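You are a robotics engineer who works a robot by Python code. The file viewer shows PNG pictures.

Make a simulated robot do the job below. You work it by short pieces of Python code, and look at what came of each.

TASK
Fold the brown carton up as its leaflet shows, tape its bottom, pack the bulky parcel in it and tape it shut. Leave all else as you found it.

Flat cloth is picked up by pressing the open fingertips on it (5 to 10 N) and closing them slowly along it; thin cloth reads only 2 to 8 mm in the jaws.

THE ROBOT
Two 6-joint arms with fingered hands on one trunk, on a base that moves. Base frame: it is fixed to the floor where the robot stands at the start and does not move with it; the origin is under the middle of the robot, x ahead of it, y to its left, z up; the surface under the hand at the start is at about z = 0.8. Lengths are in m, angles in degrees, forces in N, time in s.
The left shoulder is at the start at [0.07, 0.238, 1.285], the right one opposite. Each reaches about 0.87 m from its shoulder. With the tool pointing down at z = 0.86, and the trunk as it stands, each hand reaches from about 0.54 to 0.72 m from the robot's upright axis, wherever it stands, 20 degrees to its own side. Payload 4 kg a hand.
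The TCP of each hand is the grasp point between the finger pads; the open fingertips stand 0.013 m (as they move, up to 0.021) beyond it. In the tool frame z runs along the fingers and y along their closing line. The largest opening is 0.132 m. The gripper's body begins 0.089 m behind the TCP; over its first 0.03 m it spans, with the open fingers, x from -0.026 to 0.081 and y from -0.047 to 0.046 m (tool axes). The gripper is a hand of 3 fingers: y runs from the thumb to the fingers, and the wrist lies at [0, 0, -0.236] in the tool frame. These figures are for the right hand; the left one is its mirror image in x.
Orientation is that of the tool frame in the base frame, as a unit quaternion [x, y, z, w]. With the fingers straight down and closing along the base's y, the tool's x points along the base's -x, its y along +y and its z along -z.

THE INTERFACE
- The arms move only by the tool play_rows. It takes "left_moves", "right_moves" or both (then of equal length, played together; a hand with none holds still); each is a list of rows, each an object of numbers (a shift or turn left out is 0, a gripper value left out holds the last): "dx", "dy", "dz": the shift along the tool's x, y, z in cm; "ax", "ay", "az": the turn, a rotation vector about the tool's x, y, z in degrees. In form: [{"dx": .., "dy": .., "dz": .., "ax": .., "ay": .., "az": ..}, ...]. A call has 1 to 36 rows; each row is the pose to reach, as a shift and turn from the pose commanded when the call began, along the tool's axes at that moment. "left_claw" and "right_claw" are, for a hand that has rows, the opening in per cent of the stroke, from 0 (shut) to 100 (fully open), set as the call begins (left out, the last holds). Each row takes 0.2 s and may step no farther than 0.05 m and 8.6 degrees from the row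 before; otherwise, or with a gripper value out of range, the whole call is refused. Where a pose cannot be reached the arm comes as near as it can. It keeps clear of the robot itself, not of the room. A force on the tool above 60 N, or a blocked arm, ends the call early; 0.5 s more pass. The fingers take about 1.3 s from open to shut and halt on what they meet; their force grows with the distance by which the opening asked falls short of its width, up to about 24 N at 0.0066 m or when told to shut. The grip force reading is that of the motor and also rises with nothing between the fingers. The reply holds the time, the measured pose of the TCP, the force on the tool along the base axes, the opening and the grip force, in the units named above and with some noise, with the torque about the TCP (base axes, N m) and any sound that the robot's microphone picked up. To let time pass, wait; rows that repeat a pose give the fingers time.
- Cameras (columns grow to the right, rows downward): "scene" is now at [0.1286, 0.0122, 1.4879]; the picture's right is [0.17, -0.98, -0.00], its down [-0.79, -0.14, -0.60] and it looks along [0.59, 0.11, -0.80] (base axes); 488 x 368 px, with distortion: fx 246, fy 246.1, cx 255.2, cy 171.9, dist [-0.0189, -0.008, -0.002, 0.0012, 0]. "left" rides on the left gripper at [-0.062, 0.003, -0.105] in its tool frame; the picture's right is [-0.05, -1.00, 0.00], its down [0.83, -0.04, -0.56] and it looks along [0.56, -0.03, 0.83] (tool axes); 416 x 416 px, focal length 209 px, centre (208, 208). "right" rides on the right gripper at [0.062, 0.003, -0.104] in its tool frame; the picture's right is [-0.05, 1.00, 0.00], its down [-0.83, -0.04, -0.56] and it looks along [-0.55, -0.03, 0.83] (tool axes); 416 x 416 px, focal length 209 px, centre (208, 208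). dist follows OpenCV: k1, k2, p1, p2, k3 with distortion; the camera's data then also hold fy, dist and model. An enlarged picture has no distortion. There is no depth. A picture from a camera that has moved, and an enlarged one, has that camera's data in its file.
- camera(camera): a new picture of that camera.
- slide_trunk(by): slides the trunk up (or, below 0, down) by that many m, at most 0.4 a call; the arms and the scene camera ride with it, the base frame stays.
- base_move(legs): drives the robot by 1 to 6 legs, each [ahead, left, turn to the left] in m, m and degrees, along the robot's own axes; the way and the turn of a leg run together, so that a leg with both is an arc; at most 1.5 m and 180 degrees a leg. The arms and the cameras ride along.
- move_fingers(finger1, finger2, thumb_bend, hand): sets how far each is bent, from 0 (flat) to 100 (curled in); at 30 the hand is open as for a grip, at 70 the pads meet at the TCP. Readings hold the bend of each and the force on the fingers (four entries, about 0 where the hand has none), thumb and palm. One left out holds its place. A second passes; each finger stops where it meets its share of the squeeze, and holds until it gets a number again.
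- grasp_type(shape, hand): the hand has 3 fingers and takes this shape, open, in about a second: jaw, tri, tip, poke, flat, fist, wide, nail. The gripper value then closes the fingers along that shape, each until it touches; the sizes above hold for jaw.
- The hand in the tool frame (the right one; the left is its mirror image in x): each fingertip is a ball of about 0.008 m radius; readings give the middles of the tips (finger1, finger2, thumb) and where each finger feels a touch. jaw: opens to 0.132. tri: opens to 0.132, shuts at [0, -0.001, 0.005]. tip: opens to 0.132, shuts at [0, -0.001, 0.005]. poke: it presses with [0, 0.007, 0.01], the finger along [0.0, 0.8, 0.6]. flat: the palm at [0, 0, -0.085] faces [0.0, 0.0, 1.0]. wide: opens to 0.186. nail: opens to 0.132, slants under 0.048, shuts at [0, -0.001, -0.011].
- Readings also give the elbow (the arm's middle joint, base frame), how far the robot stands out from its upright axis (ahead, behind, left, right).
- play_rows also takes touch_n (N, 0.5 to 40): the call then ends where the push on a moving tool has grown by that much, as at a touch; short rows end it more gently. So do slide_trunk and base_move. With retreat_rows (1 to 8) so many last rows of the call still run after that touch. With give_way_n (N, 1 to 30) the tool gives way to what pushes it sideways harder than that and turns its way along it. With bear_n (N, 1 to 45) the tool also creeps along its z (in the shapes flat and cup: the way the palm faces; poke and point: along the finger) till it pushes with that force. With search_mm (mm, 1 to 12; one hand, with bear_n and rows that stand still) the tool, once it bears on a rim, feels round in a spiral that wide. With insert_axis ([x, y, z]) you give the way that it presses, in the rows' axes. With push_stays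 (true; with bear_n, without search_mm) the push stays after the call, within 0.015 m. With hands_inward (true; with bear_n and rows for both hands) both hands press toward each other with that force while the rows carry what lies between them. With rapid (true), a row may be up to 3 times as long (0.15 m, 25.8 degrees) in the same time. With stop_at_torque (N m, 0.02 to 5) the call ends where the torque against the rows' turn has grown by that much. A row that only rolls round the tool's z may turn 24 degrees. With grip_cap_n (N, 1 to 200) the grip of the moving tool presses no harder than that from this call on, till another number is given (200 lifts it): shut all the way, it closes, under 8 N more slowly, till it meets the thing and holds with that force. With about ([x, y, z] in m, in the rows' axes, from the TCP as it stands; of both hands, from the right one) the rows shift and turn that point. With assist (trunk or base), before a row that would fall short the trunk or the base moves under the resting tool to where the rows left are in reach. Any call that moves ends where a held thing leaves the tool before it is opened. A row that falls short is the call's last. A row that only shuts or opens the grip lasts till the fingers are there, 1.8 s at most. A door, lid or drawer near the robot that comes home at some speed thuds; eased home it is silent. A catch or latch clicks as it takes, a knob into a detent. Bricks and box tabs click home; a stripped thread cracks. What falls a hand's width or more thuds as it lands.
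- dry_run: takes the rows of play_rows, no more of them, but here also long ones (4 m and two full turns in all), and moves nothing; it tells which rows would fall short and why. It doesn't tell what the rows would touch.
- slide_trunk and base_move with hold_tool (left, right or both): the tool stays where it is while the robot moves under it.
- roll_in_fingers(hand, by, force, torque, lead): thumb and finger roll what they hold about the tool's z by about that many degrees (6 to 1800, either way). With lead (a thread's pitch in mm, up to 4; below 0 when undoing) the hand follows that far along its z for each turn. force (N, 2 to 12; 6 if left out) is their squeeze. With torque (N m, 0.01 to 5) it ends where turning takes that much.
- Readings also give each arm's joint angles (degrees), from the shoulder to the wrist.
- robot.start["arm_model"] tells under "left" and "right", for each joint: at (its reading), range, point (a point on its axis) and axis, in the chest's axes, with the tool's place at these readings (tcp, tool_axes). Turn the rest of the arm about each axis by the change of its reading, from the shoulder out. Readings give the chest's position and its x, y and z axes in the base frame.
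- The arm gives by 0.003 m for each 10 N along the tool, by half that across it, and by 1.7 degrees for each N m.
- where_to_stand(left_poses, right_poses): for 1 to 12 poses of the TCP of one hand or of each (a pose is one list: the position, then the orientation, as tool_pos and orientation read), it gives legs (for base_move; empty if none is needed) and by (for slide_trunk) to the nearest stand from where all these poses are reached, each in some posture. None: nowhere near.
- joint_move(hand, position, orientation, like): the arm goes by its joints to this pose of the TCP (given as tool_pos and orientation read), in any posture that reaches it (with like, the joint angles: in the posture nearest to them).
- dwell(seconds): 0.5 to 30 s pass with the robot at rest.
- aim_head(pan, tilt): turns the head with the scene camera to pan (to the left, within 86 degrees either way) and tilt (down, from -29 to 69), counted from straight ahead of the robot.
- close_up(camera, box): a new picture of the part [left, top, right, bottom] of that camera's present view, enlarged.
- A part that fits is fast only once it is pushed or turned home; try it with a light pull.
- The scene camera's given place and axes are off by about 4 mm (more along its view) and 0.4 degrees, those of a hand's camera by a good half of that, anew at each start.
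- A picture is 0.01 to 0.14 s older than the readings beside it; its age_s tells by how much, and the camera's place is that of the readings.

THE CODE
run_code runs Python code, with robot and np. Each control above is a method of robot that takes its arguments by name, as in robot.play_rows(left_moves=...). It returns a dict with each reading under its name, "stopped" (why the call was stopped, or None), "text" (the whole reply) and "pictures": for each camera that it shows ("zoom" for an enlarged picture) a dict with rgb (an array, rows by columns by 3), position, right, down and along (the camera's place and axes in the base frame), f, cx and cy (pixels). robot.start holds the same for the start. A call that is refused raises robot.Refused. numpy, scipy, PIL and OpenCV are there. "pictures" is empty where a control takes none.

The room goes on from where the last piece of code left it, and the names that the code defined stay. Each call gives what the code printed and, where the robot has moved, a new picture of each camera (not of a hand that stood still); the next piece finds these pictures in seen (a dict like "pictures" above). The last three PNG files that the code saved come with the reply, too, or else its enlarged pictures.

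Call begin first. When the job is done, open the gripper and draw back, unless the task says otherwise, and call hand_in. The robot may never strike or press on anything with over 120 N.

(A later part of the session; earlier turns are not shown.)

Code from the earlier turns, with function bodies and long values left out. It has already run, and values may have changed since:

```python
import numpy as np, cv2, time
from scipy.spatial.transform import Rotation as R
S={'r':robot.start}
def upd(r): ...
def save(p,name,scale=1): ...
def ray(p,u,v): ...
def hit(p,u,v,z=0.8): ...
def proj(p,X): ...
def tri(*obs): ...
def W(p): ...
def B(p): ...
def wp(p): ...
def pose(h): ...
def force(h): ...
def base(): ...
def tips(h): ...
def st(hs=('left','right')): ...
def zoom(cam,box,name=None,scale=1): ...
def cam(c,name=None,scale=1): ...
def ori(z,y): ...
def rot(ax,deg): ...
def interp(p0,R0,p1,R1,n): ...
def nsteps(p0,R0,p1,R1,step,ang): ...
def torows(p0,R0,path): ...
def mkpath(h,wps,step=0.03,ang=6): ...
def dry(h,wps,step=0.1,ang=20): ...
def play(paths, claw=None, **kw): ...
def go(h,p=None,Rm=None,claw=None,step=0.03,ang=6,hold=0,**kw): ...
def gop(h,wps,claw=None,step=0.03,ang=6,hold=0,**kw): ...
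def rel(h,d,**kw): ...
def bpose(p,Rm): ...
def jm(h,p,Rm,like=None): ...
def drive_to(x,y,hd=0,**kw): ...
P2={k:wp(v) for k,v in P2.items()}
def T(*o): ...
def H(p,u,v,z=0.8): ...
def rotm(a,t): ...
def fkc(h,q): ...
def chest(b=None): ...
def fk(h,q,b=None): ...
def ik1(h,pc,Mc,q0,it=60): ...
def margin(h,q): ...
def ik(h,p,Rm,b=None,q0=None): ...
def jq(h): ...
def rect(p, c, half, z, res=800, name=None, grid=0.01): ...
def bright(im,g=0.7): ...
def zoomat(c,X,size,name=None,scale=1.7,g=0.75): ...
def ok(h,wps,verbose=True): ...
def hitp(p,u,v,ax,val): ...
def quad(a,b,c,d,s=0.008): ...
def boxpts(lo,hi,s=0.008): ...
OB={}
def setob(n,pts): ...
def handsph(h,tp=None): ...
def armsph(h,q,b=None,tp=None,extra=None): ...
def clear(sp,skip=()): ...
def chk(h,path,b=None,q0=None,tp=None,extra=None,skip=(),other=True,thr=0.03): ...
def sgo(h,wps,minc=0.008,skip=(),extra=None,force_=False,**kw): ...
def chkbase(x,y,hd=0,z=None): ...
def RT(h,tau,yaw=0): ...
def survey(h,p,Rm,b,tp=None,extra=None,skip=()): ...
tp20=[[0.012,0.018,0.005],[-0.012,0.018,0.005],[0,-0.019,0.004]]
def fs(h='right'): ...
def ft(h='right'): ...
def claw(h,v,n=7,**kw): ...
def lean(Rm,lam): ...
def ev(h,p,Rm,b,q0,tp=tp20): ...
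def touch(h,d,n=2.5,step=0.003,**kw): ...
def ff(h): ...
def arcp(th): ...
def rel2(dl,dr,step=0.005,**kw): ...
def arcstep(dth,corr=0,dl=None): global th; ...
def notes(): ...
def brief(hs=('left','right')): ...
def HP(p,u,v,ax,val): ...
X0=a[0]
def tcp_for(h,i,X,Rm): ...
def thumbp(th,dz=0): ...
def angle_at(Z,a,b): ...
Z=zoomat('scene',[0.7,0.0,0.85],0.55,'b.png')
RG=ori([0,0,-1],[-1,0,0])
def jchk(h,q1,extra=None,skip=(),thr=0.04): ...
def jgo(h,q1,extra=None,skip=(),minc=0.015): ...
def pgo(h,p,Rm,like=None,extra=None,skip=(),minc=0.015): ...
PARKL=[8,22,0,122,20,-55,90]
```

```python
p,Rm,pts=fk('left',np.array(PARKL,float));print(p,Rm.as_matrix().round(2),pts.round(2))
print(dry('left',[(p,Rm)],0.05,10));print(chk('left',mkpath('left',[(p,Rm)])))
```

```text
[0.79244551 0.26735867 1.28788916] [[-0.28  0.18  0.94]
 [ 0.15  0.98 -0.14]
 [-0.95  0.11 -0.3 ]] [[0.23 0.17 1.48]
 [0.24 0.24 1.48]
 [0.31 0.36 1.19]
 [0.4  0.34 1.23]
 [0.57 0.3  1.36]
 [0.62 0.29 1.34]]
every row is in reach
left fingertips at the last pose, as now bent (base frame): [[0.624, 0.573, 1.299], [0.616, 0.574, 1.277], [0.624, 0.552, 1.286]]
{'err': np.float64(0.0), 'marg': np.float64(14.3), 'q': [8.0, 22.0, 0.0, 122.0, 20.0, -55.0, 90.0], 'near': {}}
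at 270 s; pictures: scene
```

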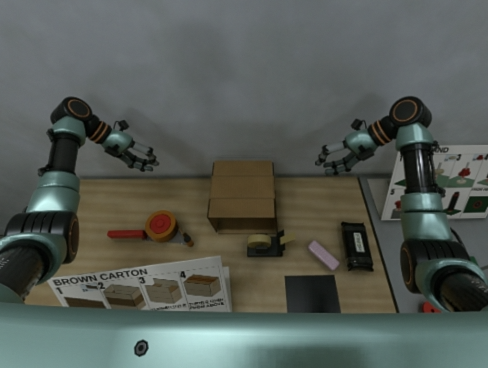

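```python
sgo('left',[(p,Rm)],claw=30)
print(chkbase(-0.02,-0.05,0))
drive_to(-0.02,-0.05,0);st()
upd(robot.aim_head(pan=60,tilt=40))
Q3=cam('scene');save(bright(Q3['rgb']),'a.png',1.6)
```

```text
{}
t 276.0 stopped None base [-0.026, -0.05, -0.3] chest z 1.4777
  left [0.6027, 0.2196, 1.2889] x [-0.27, 0.15, -0.95] y [0.17, 0.98, 0.11] z [0.95, -0.13, -0.29] F [0.0, 0.1, -0.1] M [0.03, -0.0, 0.02] gap 0.0388 gf 0.2 ff [0.1, 0.1, 0.1, 0.0, 0.1, 0.1] J [7.4, 22.7, 0.0, 122.9, 19.8, -54.8, 91.1]
  right [0.5119, -0.2488, 1.125] x [1.0, 0.0, 0.0] y [0.0, -0.76, -0.64] z [-0.0, 0.64, -0.76] F [0.4, 0.2, -0.1] M [0.03, 0.02, 0.0] gap 0.0217 gf 0.1 ff [0.0, 0.0, 0.1, 0.0, 0.0, 0.1] J [26.5, 16.7, 0.0, 84.8, 58.6, -107.5, 102.7]
at 278 s; pictures: scene, right, left, a.png
```

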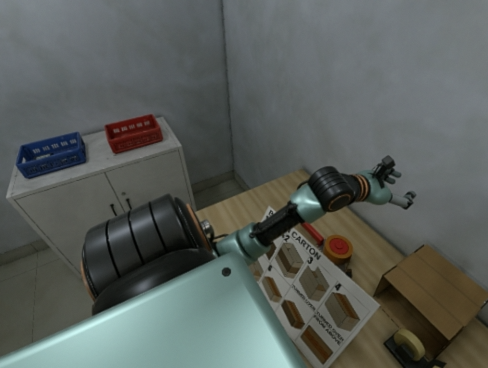

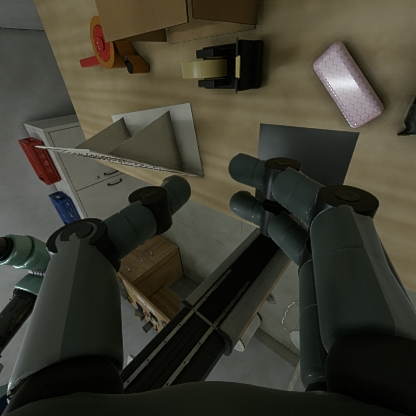

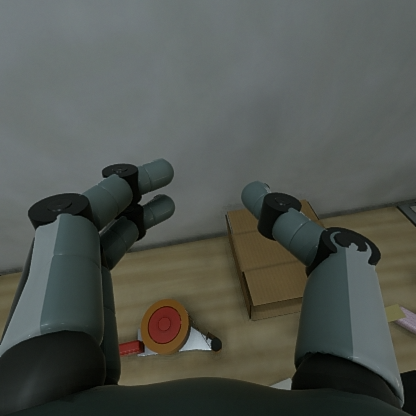

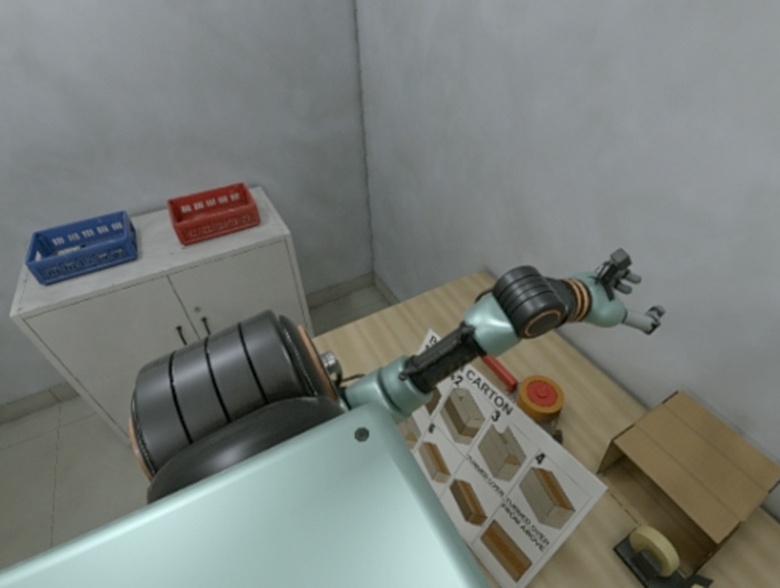

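```python
print('cab corner',tri((Q3,290/1.6,235/1.6),(P2['scene'],13,226)),hit(P2['scene'],108,287,0),'room corner',hit(Q3,373/1.6,283/1.6,0),'table corner',hit(Q3,483/1.6,270/1.6,0.8))
upd(robot.aim_head(pan=0,tilt=55))
def RP(yaw,pitch): 
    return rot([0,0,1],yaw)*rot([0,1,0],pitch)*ori([1,0,0],[0,0,-1])
for b in [(-0.02,-0.05,0,1.4),(-0.02,0.05,0,1.4),(-0.02,0.05,0,1.3),(-0.05,-0.05,20,1.35),(-0.1,-0.05,20,1.35),(-0.05,-0.1,30,1.35)]:
    print(b)
    for X in (0.59,0.70):
        print('   ',survey('right',[X,0.0,0.945],RP(10,3),b,tp20))
```

```text
cab corner (array([0.3218864 , 1.3524052 , 0.83809404]), [0.005, 0.005]) [0.32710318 1.37405952 0.        ] room corner [0.85316125 1.81036922 0.        ] table corner [0.85841896 0.83115215 0.8       ]
(-0.02, -0.05, 0, 1.4)
    []
    []
(-0.02, 0.05, 0, 1.4)
    [([0, -18, 0, 68, 152, -18, 8], {'disp': 0.001, 'carton': 0.016}), ([0, -18, 0, 68, -28, 18, -172], {'disp': 0.001, 'carton': 0.016})]
    []
(-0.02, 0.05, 0, 1.3)
    []
    [([16, -18, 0, 67, 112, -4, 50], {'disp': 0.003, 'carton': -0.01}), ([16, -18, 0, 67, -66, 4, -132], {'disp': 0.002, 'carton': -0.01})]
(-0.05, -0.05, 20, 1.35)
    [([-3, -16, 0, 82, 44, 14, 121], {'disp': 0.001, 'carton': 0.016}), ([-3, -16, 0, 82, -136, -14, -59], {'disp': 0.001, 'carton': 0.016})]
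    [([17, -8, 0, 59, 48, 17, 126], {'disp': 0.003, 'carton': -0.01}), ([17, -8, 0, 59, -132, -17, -54], {'disp': 0.002, 'carton': -0.01})]
(-0.1, -0.05, 20, 1.35)
    [([6, -12, 0, 73, 51, 15, 119], {'disp': 0.001, 'carton': 0.016}), ([6, -12, 0, 74, -129, -15, -61], {'disp': 0.001, 'carton': 0.016})]
    [([29, -5, 0, 42, 38, 21, 140], {'disp': 0.003, 'carton': -0.01}), ([29, -5, 0, 42, -142, -21, -40], {'disp': 0.002, 'carton': -0.01})]
(-0.05, -0.1, 30, 1.35)
    [([-4, -13, 0, 84, 62, 22, 107], {'disp': 0.001, 'carton': 0.016}), ([-4, -13, 0, 84, -118, -22, -73], {'disp': 0.001, 'carton': 0.016})]
    [([14, -3, 0, 64, 67, 23, 112], {'disp': 0.002, 'carton': -0.01}), ([14, -3, 0, 64, -113, -23, -68], {'disp': 0.002, 'carton': -0.01})]
at 279 s; pictures: scene
```

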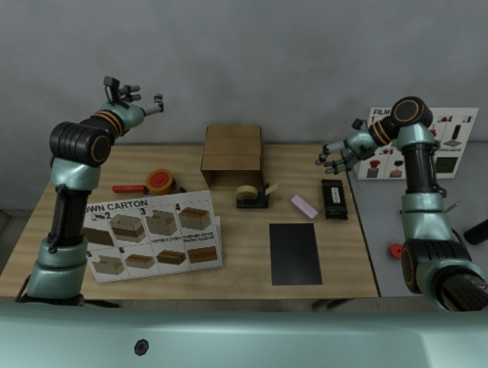

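```python
def RP2(yaw,pitch): 
    return rot([0,0,1],yaw)*rot([0,1,0],pitch)*ori([1,0,0],[0,0,1])
for b in [(-0.12,0.05,20,1.33),(-0.1,0.0,30,1.33),(-0.1,0.2,0,1.33),(-0.08,0.3,0,1.33),(-0.05,0.3,-15,1.33)]:
    print(b)
    for X in (0.59,0.70):
        print('   ',survey('right',[X,0.03,0.945],RP(12,3),b,tp20,skip=('carton',)))
print(jq('right'))
```

```text
(-0.12, 0.05, 20, 1.33)
    [([3, -1, 0, 82, 78, 8, 102], {'disp': 0.001}), ([3, -1, 0, 82, -101, -8, -79], {'disp': 0.001})]
    [([25, 3, 0, 53, 37, 11, 147], {'disp': 0.008}), ([25, 3, 0, 53, -143, -11, -33], {'disp': 0.008})]
(-0.1, 0.0, 30, 1.33)
    [([-4, 1, 0, 90, 89, 18, 94], {'disp': 0.001}), ([-4, 1, 0, 90, -91, -18, -86], {'disp': 0.001})]
    [([15, 8, 0, 67, 79, 16, 110], {'disp': 0.008}), ([15, 8, 0, 67, -100, -16, -71], {'disp': 0.008})]
(-0.1, 0.2, 0, 1.33)
    [([9, -2, 0, 75, 101, -12, 75], {'disp': 0.001}), ([9, -2, 0, 75, -78, 12, -105], {'disp': 0.001})]
    [([37, -2, 0, 33, -34, 20, -150], {'disp': 0.008}), ([37, -2, 0, 33, 146, -20, 30], {'disp': 0.008})]
(-0.08, 0.3, 0, 1.33)
    [([6, 11, 0, 77, 114, -15, 76], {'disp': 0.001}), ([6, 11, 0, 77, -66, 15, -104], {'disp': 0.001})]
    [([31, 8, 0, 41, -48, 23, -128], {'disp': 0.008}), ([31, 8, 0, 41, 132, -23, 52], {'disp': 0.008})]
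(-0.05, 0.3, -15, 1.33)
    [([13, -4, 0, 69, 94, -26, 80], {'disp': 0.001}), ([13, -4, 0, 69, -86, 26, -100], {'disp': 0.001})]
    []
[  26.5   16.7    0.    84.9   58.7 -107.5  102.7]
at 279 s; pictures: none, as the robot has not moved
```

```python
print(chkbase(-0.1,0.0,0),chkbase(-0.1,0.0,30))
sgo('right',[([0.53,-0.27,1.13],RT('right',40))])
drive_to(-0.1,0.0,30);st()
Rp=RP(12,6)
sols=ik('right',[0.56,0.02,1.1],Rp);print(np.round(sols))
q=[s for s in sols if s[5]<0][0];print(jchk('right',q))
```

```text
{} {'right:leaflet': 0.047}
t 283.3 stopped None base [-0.1, 0.001, 30.4] chest z 1.4778
  left [0.3023, 0.5537, 1.2874] x [-0.31, -0.01, -0.95] y [-0.35, 0.93, 0.1] z [0.88, 0.36, -0.3] F [-1.0, -0.2, -0.9] M [0.0, -0.02, -0.01] gap 0.0388 gf 0.1 ff [0.0, 0.1, 0.1, 0.0, 0.0, 0.0] J [7.4, 22.7, 0.0, 123.0, 19.8, -54.8, 91.1]
  right [0.4881, 0.0955, 1.1313] x [0.86, 0.51, 0.0] y [0.39, -0.66, -0.64] z [-0.33, 0.55, -0.77] F [-0.2, -0.4, 0.0] M [0.02, 0.01, -0.01] gap 0.0217 gf 0.1 ff [0.0, 0.0, 0.0, 0.0, 0.0, 0.1] J [30.2, 18.7, 0.0, 79.5, 59.7, -107.8, 100.3]
[[ -11.    1.    0.  100.  -72.  -19. -106.]
 [ -11.    1.    0.  100.  108.   19.   74.]]
{'leaflet': 0.035}
at 283 s; pictures: scene, right, left
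```

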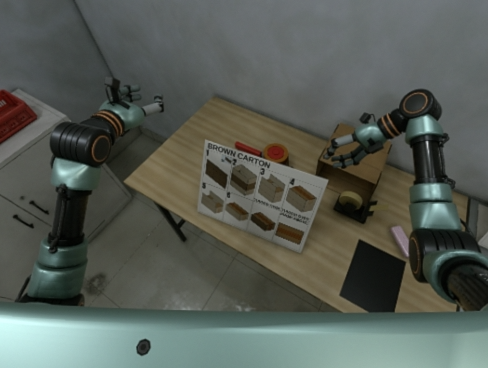

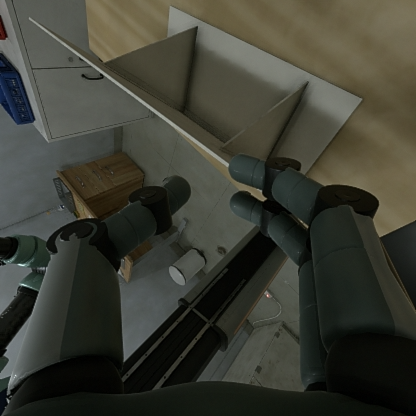

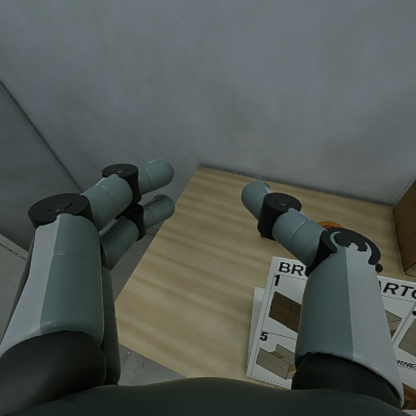

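```python
sgo('right',[([0.56,-0.08,1.16],lean(pose('right')[1],10))],claw=20)
pgo('right',[0.60,-0.08,1.17],Rp,like=[-11,5,0,100,-72,-19,-106]);st('right')
sgo('right',[([0.57,0.0,1.11],Rp)])
print(chkbase(*base(),1.33))
```

```text
t 290.9 stopped None base [-0.1, 0.002, 30.4] chest z 1.4779
  right [0.5998, -0.0786, 1.1708] x [0.21, -0.98, -0.0] y [-0.1, -0.02, -0.99] z [0.97, 0.21, -0.1] F [-0.2, 0.2, -0.4] M [-0.04, -0.04, -0.01] gap 0.0262 gf 0.0 ff [0.0, 0.0, 0.0, 0.1, 0.1, 0.0] J [-15.4, 28.5, 0.0, 112.2, -43.4, -30.5, -108.6]
{'right:disp': 0.023, 'right:carton': 0.04}
at 293 s; pictures: scene, right
```

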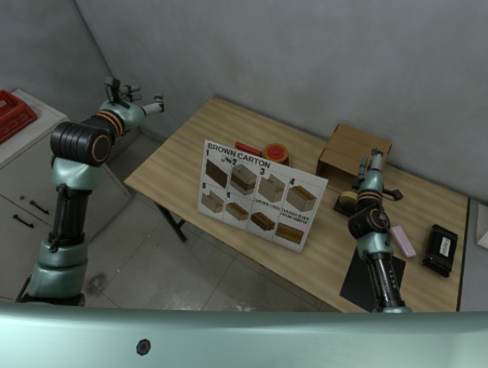

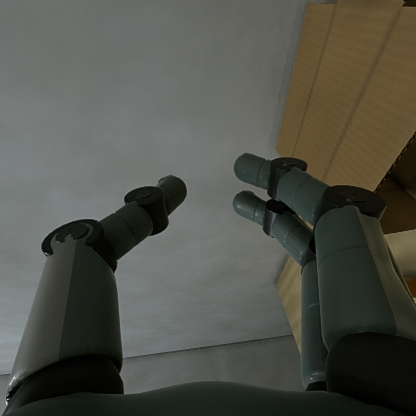

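```python
upd(robot.slide_trunk(by=1.33-S['r']['chest position'][2]))
sgo('right',[([0.598,0.01,0.955],Rp)],step=0.01,skip=('carton',),minc=0.005);st()
zoomat('scene',[0.6,0.0,0.9],0.4,'b.png');
```

```text
near {'disp': 0.012}
t 296.4 stopped None base [-0.1, 0.002, 30.4] chest z 1.3293
  left [0.3028, 0.5544, 1.1396] x [-0.31, -0.01, -0.95] y [-0.35, 0.93, 0.1] z [0.88, 0.37, -0.3] F [0.0, 0.8, -0.9] M [0.02, -0.03, 0.04] gap 0.0388 gf 0.1 ff [0.0, 0.0, 0.0, 0.0, 0.0, 0.1] J [7.4, 22.6, 0.0, 122.8, 19.8, -54.7, 91.0]
  right [0.5998, 0.0093, 0.956] x [0.21, -0.98, 0.0] y [-0.11, -0.03, -0.99] z [0.97, 0.21, -0.11] F [-0.3, -0.3, 0.1] M [0.01, 0.02, 0.04] gap 0.0262 gf 0.1 ff [0.1, 0.1, 0.1, 0.1, 0.1, 0.0] J [-5.7, 6.0, 0.0, 96.1, -64.3, -20.2, -108.8]
at 296 s; pictures: scene, right, left, b.png
```

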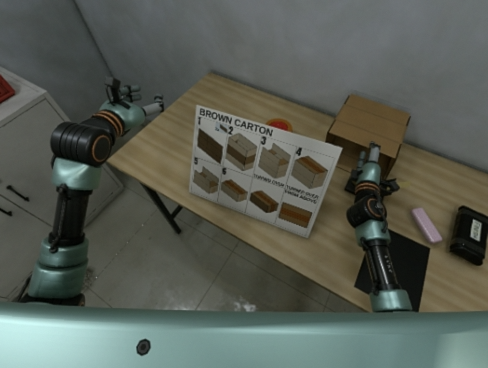

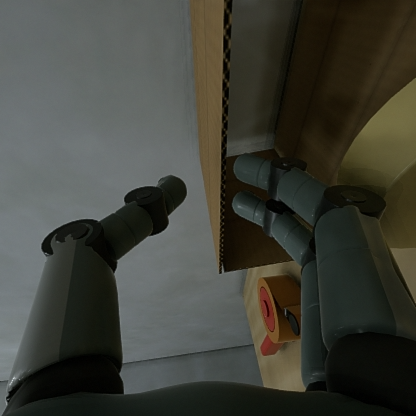

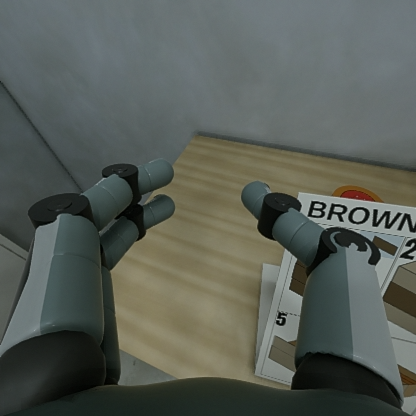

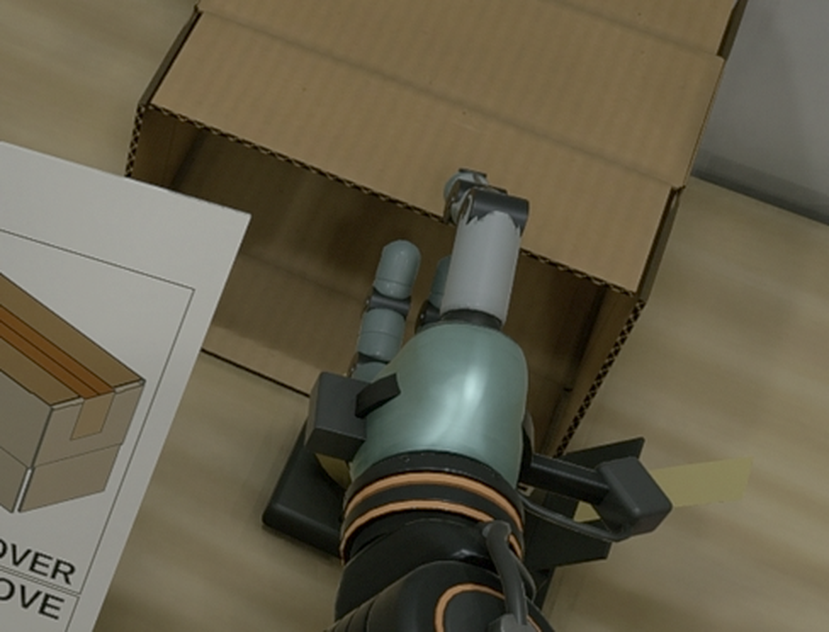

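```python
Rp=RP(10,3)
sgo('right',[([0.605,0.02,0.948],Rp)],step=0.005,skip=('carton',),minc=0.001)
sgo('right',[([0.692,0.033,0.946],Rp)],step=0.005,skip=('carton',),minc=0.001,touch_n=2.5);brief('right')
zoomat('scene',[0.68,0.02,0.92],0.35,'b.png');
```

```text
near {'disp': 0.003}
near {'leaflet': 0.027, 'disp': 0.005}
298.5  r [0.6061, 0.0234, 0.9501] F[1.2, 2.1, 3.7] ff[4.7, 0.1, 0.0]  stopped in row 2 (right hand): the force on the tool changed by as muc
at 298 s; pictures: scene, right, b.png
```

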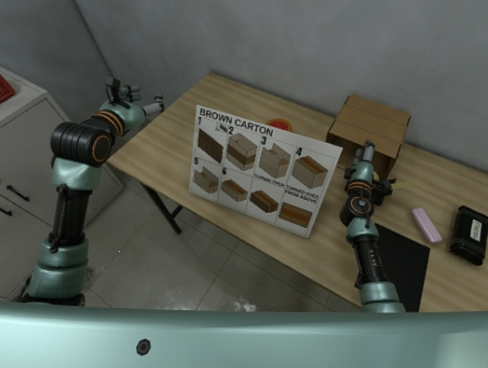

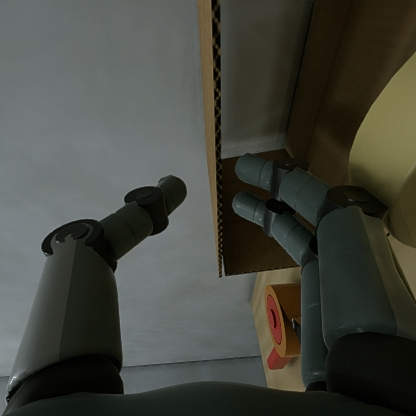

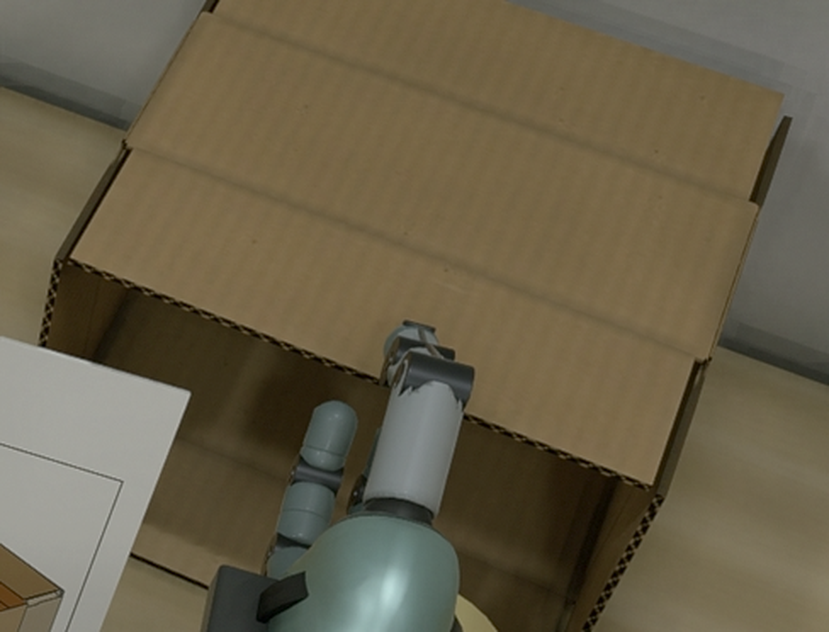

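```python
print([l for l in S['r']['text'].split('\n') if 'touch' in l])
p,Rm=pose('right')
rel('right',[0,0.004,0.005]);claw('right',12,4);brief('right')
Rp=RP(14,4)
sgo('right',[([0.61,0.036,0.951],Rp)],step=0.005,skip=('carton','disp'),minc=0.005,touch_n=2.5);brief('right')
```

```text
['right_touch: [[0.016, 0.0567, -0.0435], -, -]']
300.4  r [0.6051, 0.0248, 0.9526] F[-0.2, -0.8, -0.3] ff[0.0, 0.1, 0.2]   
301.5  r [0.6101, 0.0365, 0.9515] F[0.7, -0.1, -0.1] ff[0.0, 0.0, 0.0]
at 302 s; pictures: scene, right
```

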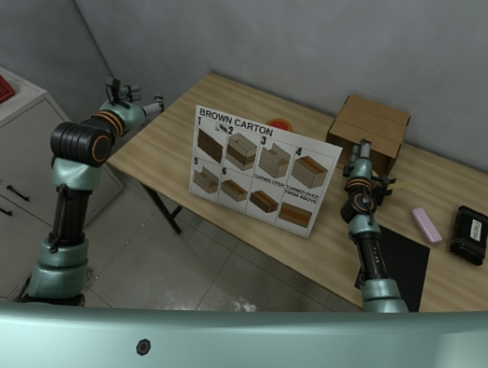

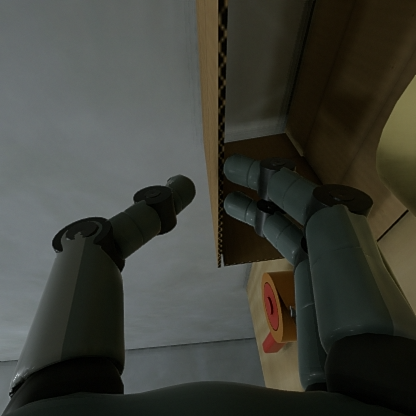

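```python
def handsph(h,tp=None):
    sg=1 if h=='right' else -1
    tp=np.array(S['r'][h+'_fingertips']) if tp is None else np.array(tp)
    L=[]
    for t in tp:
        sy=1 if abs(t[0])>0.005 else -1
        bs=np.array([t[0],0.034*sy,-0.092]);a=abs(t[1])
        mid=np.array([t[0],sy*(0.033+0.6*a if a<0.03 else 0.051+0.45*(a-0.03)),-0.042])
        for k in np.linspace(0,1,4): L.append([*(t+(mid-t)*k),0.008+0.004*k])
        for k in np.linspace(0.33,1,3): L.append([*(mid+(bs-mid)*k),0.012])
    for y in (-0.018,0.018):
        for z in (-0.11,-0.13): L.append([0,y,z,0.03])
    L+=[[0.062*sg,0,-0.112,0.022],[-0.035*sg,0,-0.125,0.014],[0,0,-0.16,0.037],[0,0,-0.19,0.037]]
    return np.array(L)
sgo('right',[([0.62,0.04,0.9465],Rp),([0.69,0.052,0.9455],Rp)],step=0.005,skip=('carton','disp'),minc=0.005,touch_n=2.5);brief('right')
zoomat('scene',[0.68,0.02,0.92],0.35,'b.png');
```

```text
near {'leaflet': 0.025}
305.5  r [0.6894, 0.0537, 0.9448] F[0.4, 0.1, 1.1] ff[0.0, 0.1, 0.2]
at 306 s; pictures: scene, right, b.png
```

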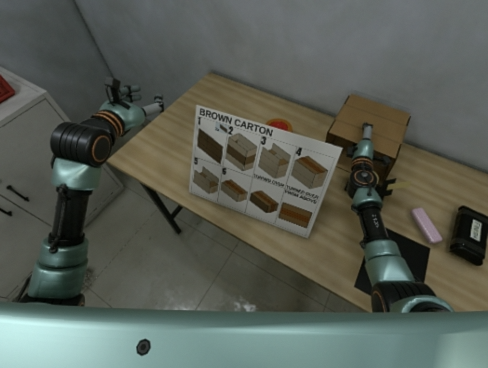

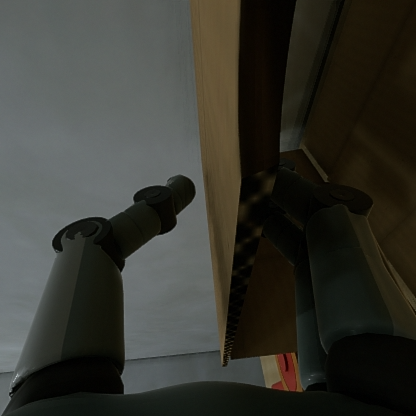

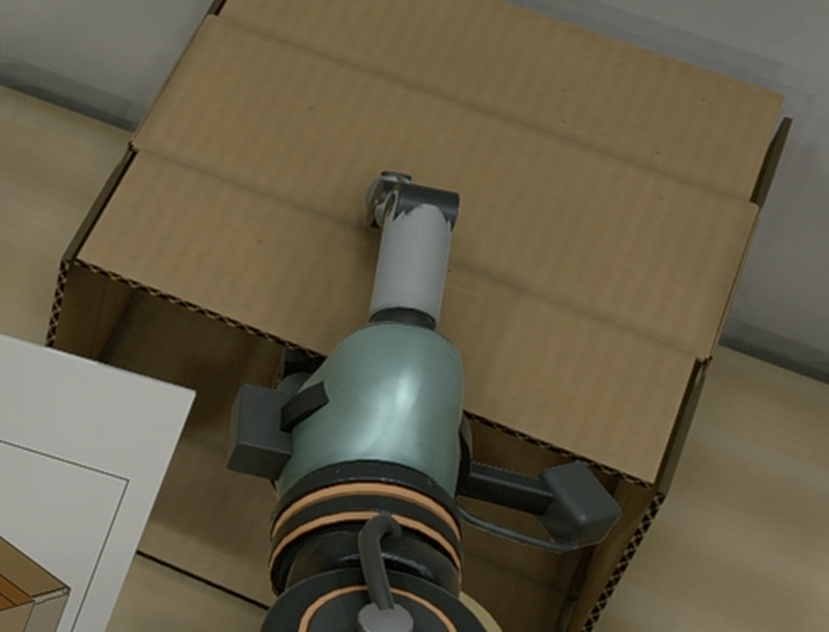

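```python
Rp=RP(7,3)
sgo('right',[([0.698,0.045,0.9455],Rp)],step=0.003,ang=1.5,skip=('carton','disp'),minc=0.005,touch_n=2.5);brief('right')
claw('right',0,6,grip_cap_n=18);st('right');print(tips('right'))
zoomat('scene',[0.68,0.02,0.92],0.35,'b.png');
```

```text
near {'leaflet': 0.017}
306.8  r [0.6976, 0.0424, 0.9466] F[0.9, 1.5, 0.1] ff[0.1, 0.0, 0.0]   
t 309.5 stopped None base [-0.1, 0.002, 30.4] chest z 1.3303
  right [0.6976, 0.0424, 0.9462] x [0.12, -0.99, -0.0] y [-0.06, -0.0, -1.0] z [0.99, 0.12, -0.06] F [-0.3, 0.3, 0.0] M [0.04, 0.02, 0.03] gap 0.0002 gf 17.4 ff [9.2, 8.2, 0.0, 0.1, 16.6, 0.0] J [15.0, 4.3, 0.0, 67.6, -96.2, -22.0, -77.5]
[[0.7031277  0.0310573  0.93923345]
 [0.6996519  0.05440889 0.93891405]
 [0.70124666 0.04288655 0.95460584]]
at 310 s; pictures: scene, right, b.png
```

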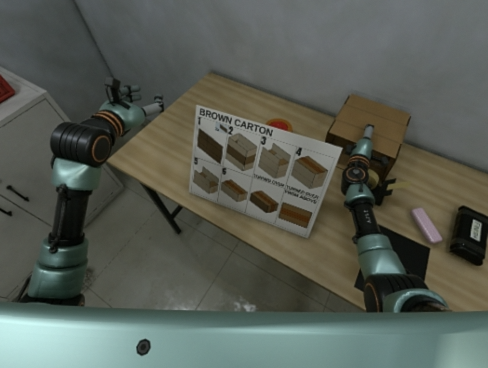

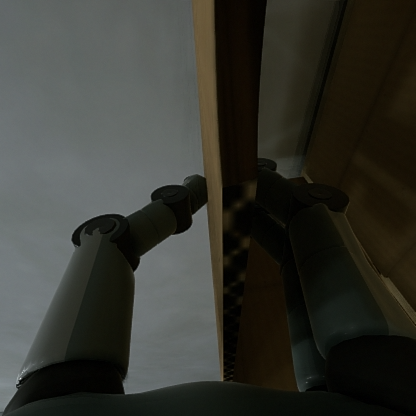

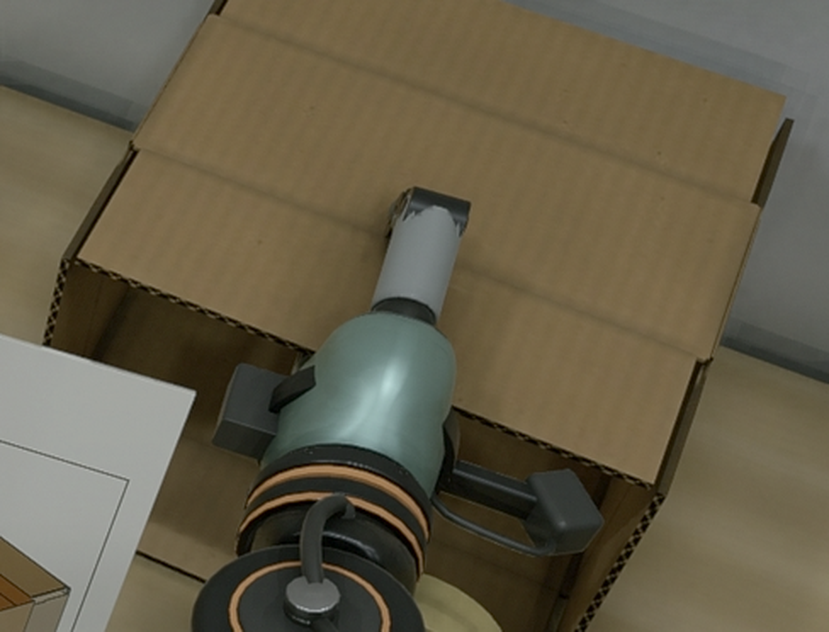

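```python
pc,Rc=pose('right')
tubeW=np.array([[x,y,z,0.004] for x in np.linspace(0.62,0.852,8) for y in np.linspace(-0.088,0.15,8) for z in (0.803,0.875,0.946)])
TUBE=np.c_[Rc.inv().apply(tubeW[:,:3]-pc),tubeW[:,3]]
del OB['carton']
rel('right',[0,-0.004,0.03],step=0.005);brief('right')
upd(robot.slide_trunk(by=0.16));st('right')
zoomat('scene',[0.7,0.02,1.05],0.45,'b.png');
```

```text
311.3  r [0.6976, 0.0405, 0.9769] F[0.6, -0.1, -1.2] ff[9.2, 8.4, 16.8]   
t 313.8 stopped None base [-0.1, 0.001, 30.4] chest z 1.4892
  right [0.6966, 0.0404, 1.1346] x [0.13, -0.99, -0.0] y [-0.05, -0.01, -1.0] z [0.99, 0.13, -0.05] F [0.5, -0.4, -1.6] M [0.01, 0.06, 0.02] gap 0.0001 gf 17.7 ff [9.2, 8.4, 0.1, 0.0, 16.6, 0.0] J [13.6, 5.0, 0.0, 75.2, -79.8, -22.0, -94.4]
at 314 s; pictures: scene, right, left, b.png
```

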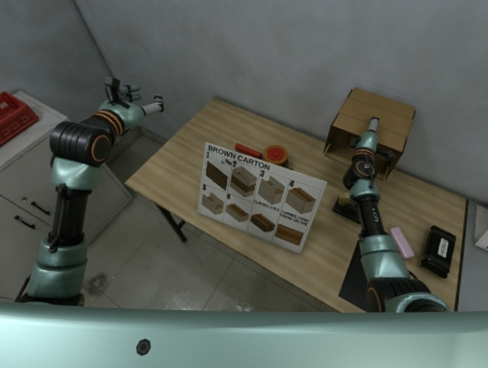

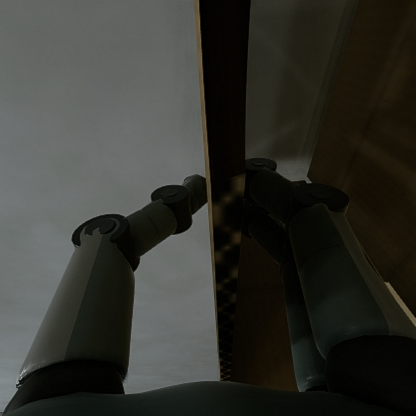

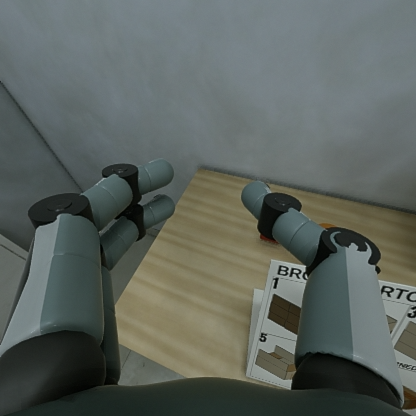

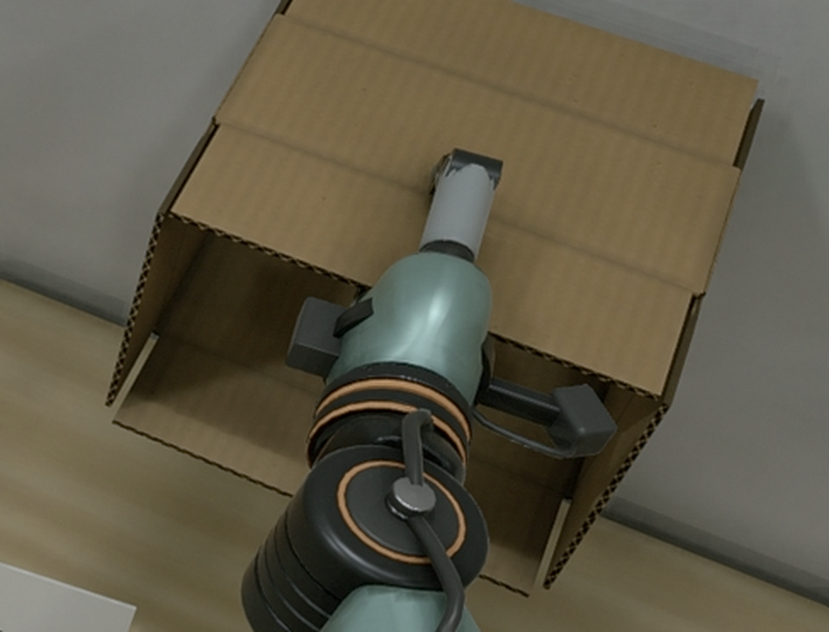

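```python
def chkbase(x,y,hd=0,z=None,extra={}):
    b0=base();z0=S['r']['chest position'][2];z=z0 if z is None else z;best={}
    for k in np.linspace(0,1,25):
        b=(b0[0]+(x-b0[0])*k,b0[1]+(y-b0[1])*k,b0[2]+(hd-b0[2])*k,z0+(z-z0)*k)
        for h in ('left','right'):
            for n,v in clear(armsph(h,jq(h),b,extra=extra.get(h))).items(): best[h+':'+n]=min(best.get(h+':'+n,9),v)
    return {k:round(v,3) for k,v in best.items() if v<0.05}
setob('cabinet',boxpts((-0.6,1.35,0.5),(0.33,1.8,0.95),0.03))
sgo('right',[([0.66,0.02,1.28],None)],extra=TUBE,step=0.02)
print(chkbase(-0.25,0.0,30.4,extra={'right':TUBE}))
drive_to(-0.25,0.0,0)
print(chkbase(-0.25,0.74,0,extra={'right':TUBE}));st()
```

```text
{}
{}
t 319.4 stopped None base [-0.246, -0.001, -0.6] chest z 1.4894
  left [0.3818, 0.2669, 1.299] x [-0.28, 0.15, -0.95] y [0.18, 0.98, 0.1] z [0.95, -0.14, -0.3] F [-0.3, -0.4, -0.2] M [0.0, 0.0, 0.01] gap 0.0388 gf 0.0 ff [0.0, 0.1, 0.0, 0.0, 0.0, 0.0] J [7.5, 22.8, 0.0, 123.0, 19.9, -55.0, 91.2]
  right [0.4139, -0.3741, 1.2806] x [-0.4, -0.92, -0.0] y [-0.05, 0.02, -1.0] z [0.91, -0.4, -0.05] F [-0.2, -0.5, -0.4] M [0.03, 0.03, 0.01] gap 0.0001 gf 17.5 ff [9.9, 8.1, 0.0, 0.1, 17.0, 0.0] J [9.4, 8.1, 0.0, 107.3, -35.3, -38.8, -141.1]
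at 319 s; pictures: scene, right, left
```

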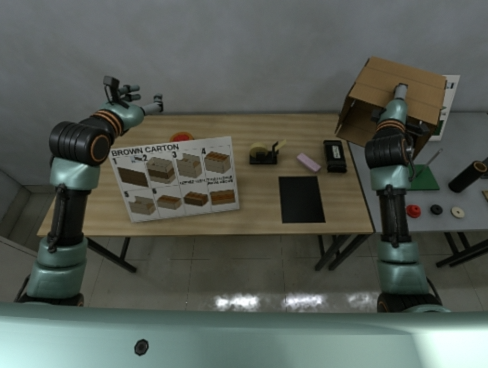

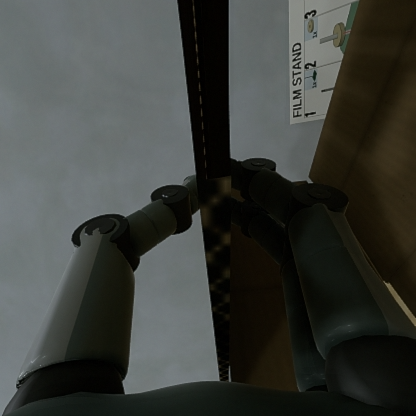

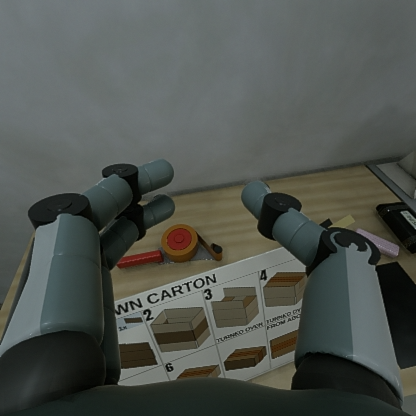

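```python
drive_to(-0.24,0.80,0);st('right')
Rot=R.from_matrix(np.array([[0,1,0],[0,0,-1],[-1,0,0]]))
print(Rot.apply([1,0,0]),Rot.apply([0,0,-1]))
Rt=Rot*Rc;print(Rt.as_matrix().round(2))
wps=[([0.42,0.66,1.27],rot([0,0,1],22)*pose('right')[1]),([0.39,0.66,1.10],Rt)]
print(chk('right',mkpath('right',wps,0.02,5),extra=TUBE,thr=0.06));print(dry('right',wps,0.05,10))
```

```text
t 324.1 stopped None base [-0.236, 0.797, -1.1] chest z 1.4881
  right [0.425, 0.4247, 1.2814] x [-0.4, -0.92, -0.0] y [-0.05, 0.02, -1.0] z [0.91, -0.4, -0.05] F [0.5, 0.2, -1.9] M [0.03, 0.02, 0.01] gap 0.0001 gf 18.1 ff [9.8, 8.1, 0.0, 0.0, 16.9, 0.1] J [9.4, 8.1, 0.0, 107.3, -35.3, -38.8, -141.1]
[ 0.  0. -1.] [0. 1. 0.]
[[-0.99 -0.    0.12]
 [ 0.    1.    0.06]
 [-0.12  0.06 -0.99]]
{'err': np.float64(0.1099), 'marg': np.float64(0.0), 'q': [40.0, -11.0, 0.0, 68.0, -6.0, -101.0, -85.0], 'near': {'leaflet': -0.0}}
right hand would fall short: row 3, 4, 5, 6, 7, 8, 9, 10, 11, 12, 13, 14, 15, 16, 17 (row 3: the arm would meet the robot's body; short by 0.021 m and 2.0 degrees; another posture of the arm reaches the last pose; with assist the robot looks for a place from which the rows are in reach)
right fingertips at the last pose, as now bent (base frame): [[0.079, 0.762, 1.093], [0.101, 0.771, 1.096], [0.096, 0.753, 1.096]]
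at 324 s; pictures: scene, right, left
```

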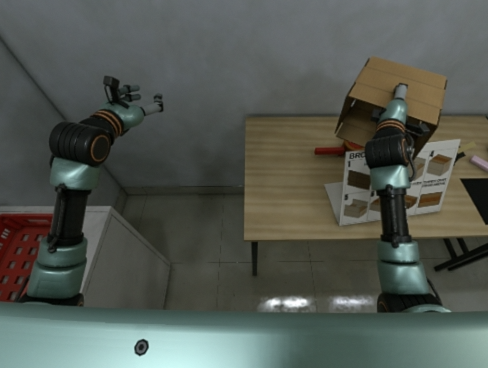

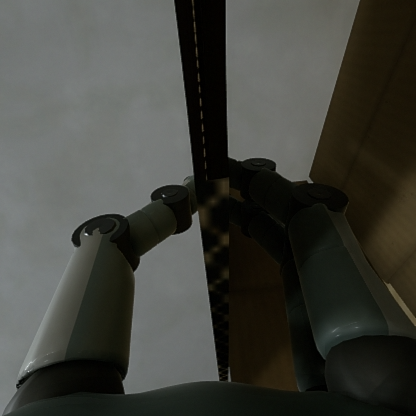

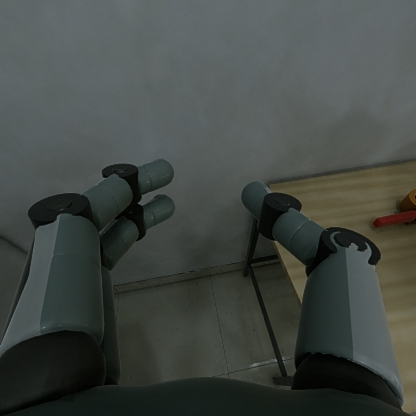

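```python
def jpath(h,qs,step=3.0):
    q=jq(h);p0,R0=pose(h);pf,Rf,_=fk(h,q);dp=p0-pf;path=[]
    for q1 in qs:
        q1=np.array(q1,float);n=max(1,int(np.ceil(np.abs(q1-q).max()/step)))
        for k in range(1,n+1):
            p,Rm,_=fk(h,q+(q1-q)*k/n);path.append((p+dp,Rm))
        q=q1
    return path
def drypath(h,path):
    k=max(1,int(np.ceil(len(path)/35)));sub=path[k-1::k]
    if sub[-1] is not path[-1]: sub=sub+[path[-1]]
    return robot.dry_run(**{h+'_moves':torows(*pose(h),sub)})['text'].split('\n')[0]
qt=ik('right',[0.39,0.66,1.10],Rt,q0=[40,-11,0,68,-6,-101,-85])[0];print(qt)
qs=[[38,0,0,85,-15,-60,-110],[40,-10,0,76,-10,-85,-90],qt]
path=jpath('right',qs);print(len(path),chk('right',path,extra=TUBE,thr=0.08));print(drypath('right',path))
print(np.round([p for p,_ in path[::3]],2))
```

```text
[  39.67803939  -11.27662496    0.           67.68197372   -6.21111565
 -100.58189849  -85.48715576]
26 {'err': np.float64(0.0), 'marg': np.float64(12.0), 'q': [40.0, -11.0, 0.0, 66.0, -6.0, -100.0, -85.0], 'near': {'leaflet': 0.033}}
every row is in reach
[[0.44 0.43 1.28]
 [0.47 0.44 1.28]
 [0.5  0.46 1.28]
 [0.53 0.49 1.29]
 [0.53 0.52 1.27]
 [0.51 0.57 1.22]
 [0.49 0.61 1.19]
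 [0.45 0.64 1.15]
 [0.41 0.65 1.11]]
at 324 s; pictures: scene
```

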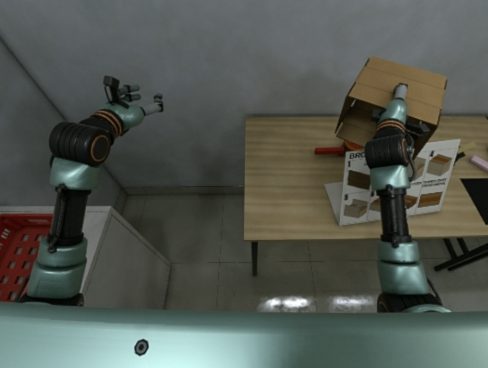

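```python
path=jpath('right',qs,2.0)
play({'right':path});st('right');print(notes())
zoomat('scene',[0.39,0.72,1.02],0.45,'b.png');
```

```text
t 333.0 stopped None base [-0.236, 0.797, -1.1] chest z 1.4882
  right [0.3945, 0.6589, 1.0978] x [-0.99, 0.0, -0.12] y [-0.0, 1.0, 0.05] z [0.12, 0.05, -0.99] F [0.2, 0.7, -0.9] M [-0.06, -0.01, 0.01] gap 0.0001 gf 17.9 ff [9.0, 8.5, 0.0, 0.1, 17.3, 0.1] J [39.9, -11.3, 0.0, 67.4, -6.4, -100.5, -85.5]
[]
at 333 s; pictures: scene, right, b.png
```

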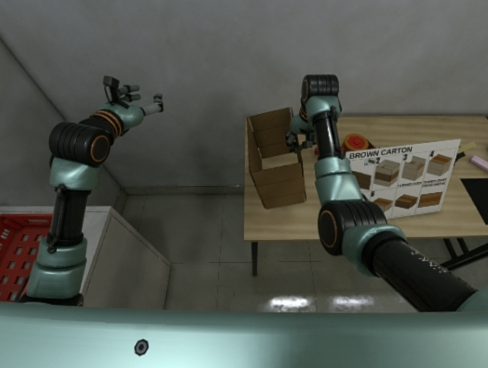

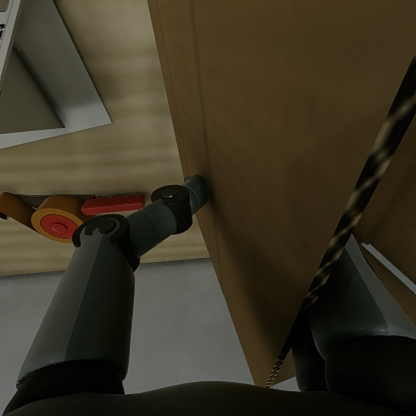

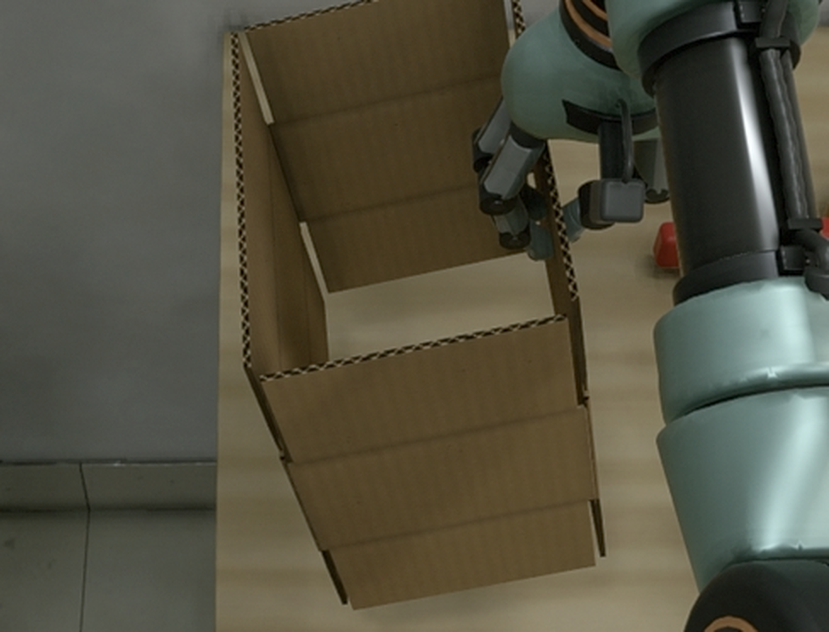

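```python
pr=wp(seen['right']);p,Rm=pose('right')
def intool(pic,h,u,v,ax,val):
    p,Rm=pose(h);o,d=ray(pic,u,v);o=Rm.inv().apply(o-p);d=Rm.inv().apply(d);return o+d*(val-o[ax])/d[ax]
for uv in [(400,100),(335,250),(285,350)]: print(intool(pr,'right',*uv,2,-0.073))
for uv in [(150,0),(180,160),(255,375)]: print('lower edge',intool(pr,'right',*uv,2,0.145))
sc=wp(seen['scene']);print('table edge',hit(sc,245,120),hit(sc,244,239))
Rl=rot([1,0,0],14)*Rm
print(dry('right',[([0.385,0.635,1.0],Rl)],0.03,5).split('\n')[0])
```

```text
[ 0.05765595  0.02982477 -0.073     ]
[ 0.02873539  0.02912869 -0.073     ]
[-0.0187941   0.02570615 -0.073     ]
lower edge [ 0.11389223 -0.04461829  0.145     ]
lower edge [-0.03113129 -0.03676407  0.145     ]
lower edge [-0.73441405  0.1083964   0.145     ]
table edge [0.83153512 0.84076649 0.8       ] [0.2034107  0.83543363 0.8       ]
every row is in reach
at 333 s; pictures: scene
```

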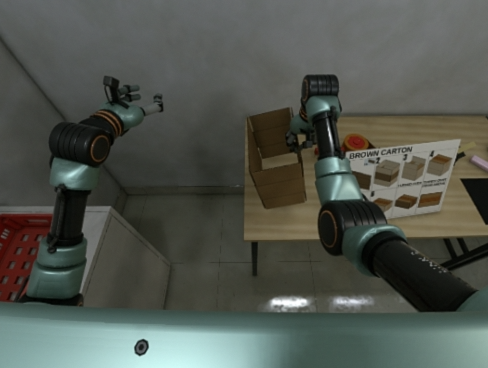

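```python
sgo('right',[([0.385,0.635,1.02],Rl)],step=0.015,ang=3)
print(chkbase(*base(),1.46))
upd(robot.slide_trunk(by=-0.04))
touch('right',[0,0,-0.04],n=3,step=0.003);brief('right')
zoomat('scene',[0.39,0.70,0.92],0.42,'b.png');
```

```text
{}
338.9  r [0.3832, 0.6339, 0.9563] F[-0.1, 0.2, -0.5] ff[8.8, 9.4, 18.2]  stopped in row 11 (right hand): the force on the tool changed by as mu
at 339 s; pictures: scene, right, left, b.png
```

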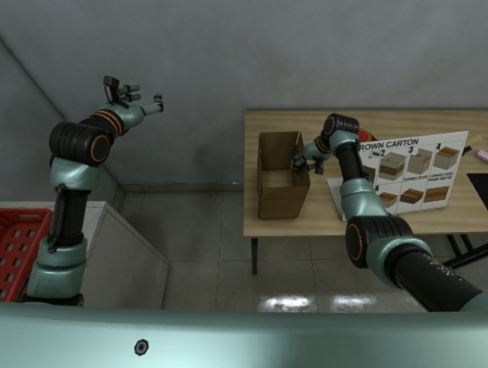

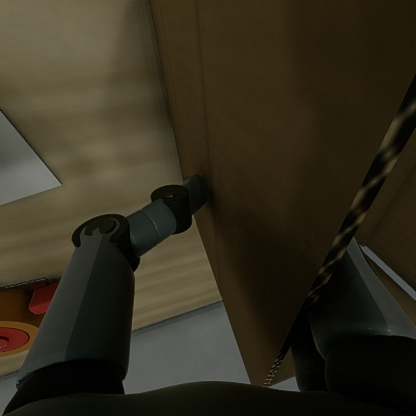

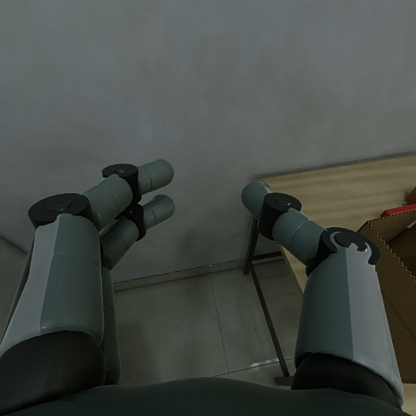

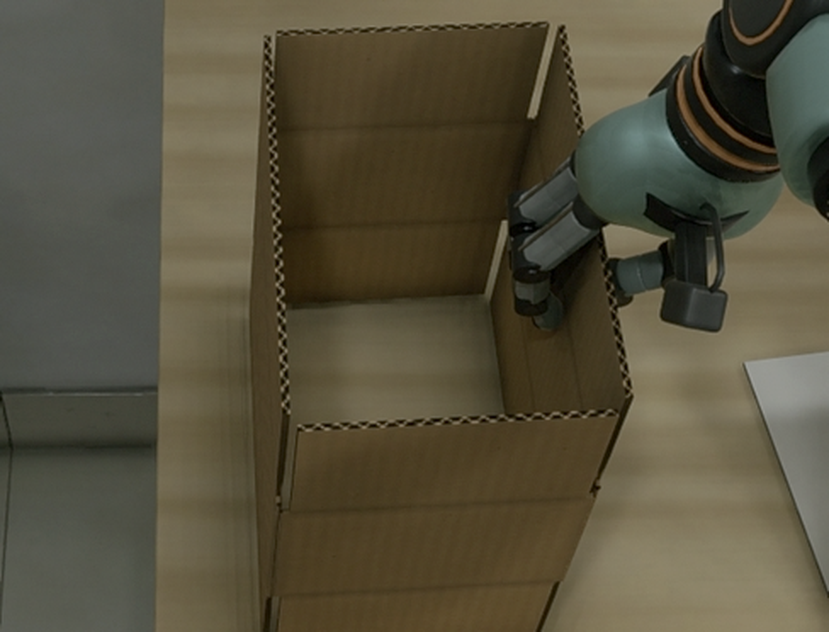

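```python
go('right',None,rot([1,0,0],-12)*pose('right')[1],ang=2);brief('right')
claw('right',15,5,grip_cap_n=200);brief('right')
rel('right',[0,0,0.10],step=0.015);brief('right')
sgo('right',[([0.36,0.56,1.13],ori([0.15,0.2,-1],[0,1,0]))])
Z=zoomat('scene',[0.39,0.70,0.92],0.45,'b.png');
```

```text
340.7  r [0.3831, 0.6335, 0.9566] F[-0.0, -0.3, -0.1] ff[8.6, 8.3, 17.0]   
342.7  r [0.3841, 0.6346, 0.9568] F[-0.5, 0.0, 0.2] ff[0.1, 0.0, 0.0]   
345.1  r [0.3834, 0.6321, 1.0579] F[0.4, 0.7, -0.8] ff[0.0, 0.1, 0.0]
at 347 s; pictures: scene, right, b.png
```

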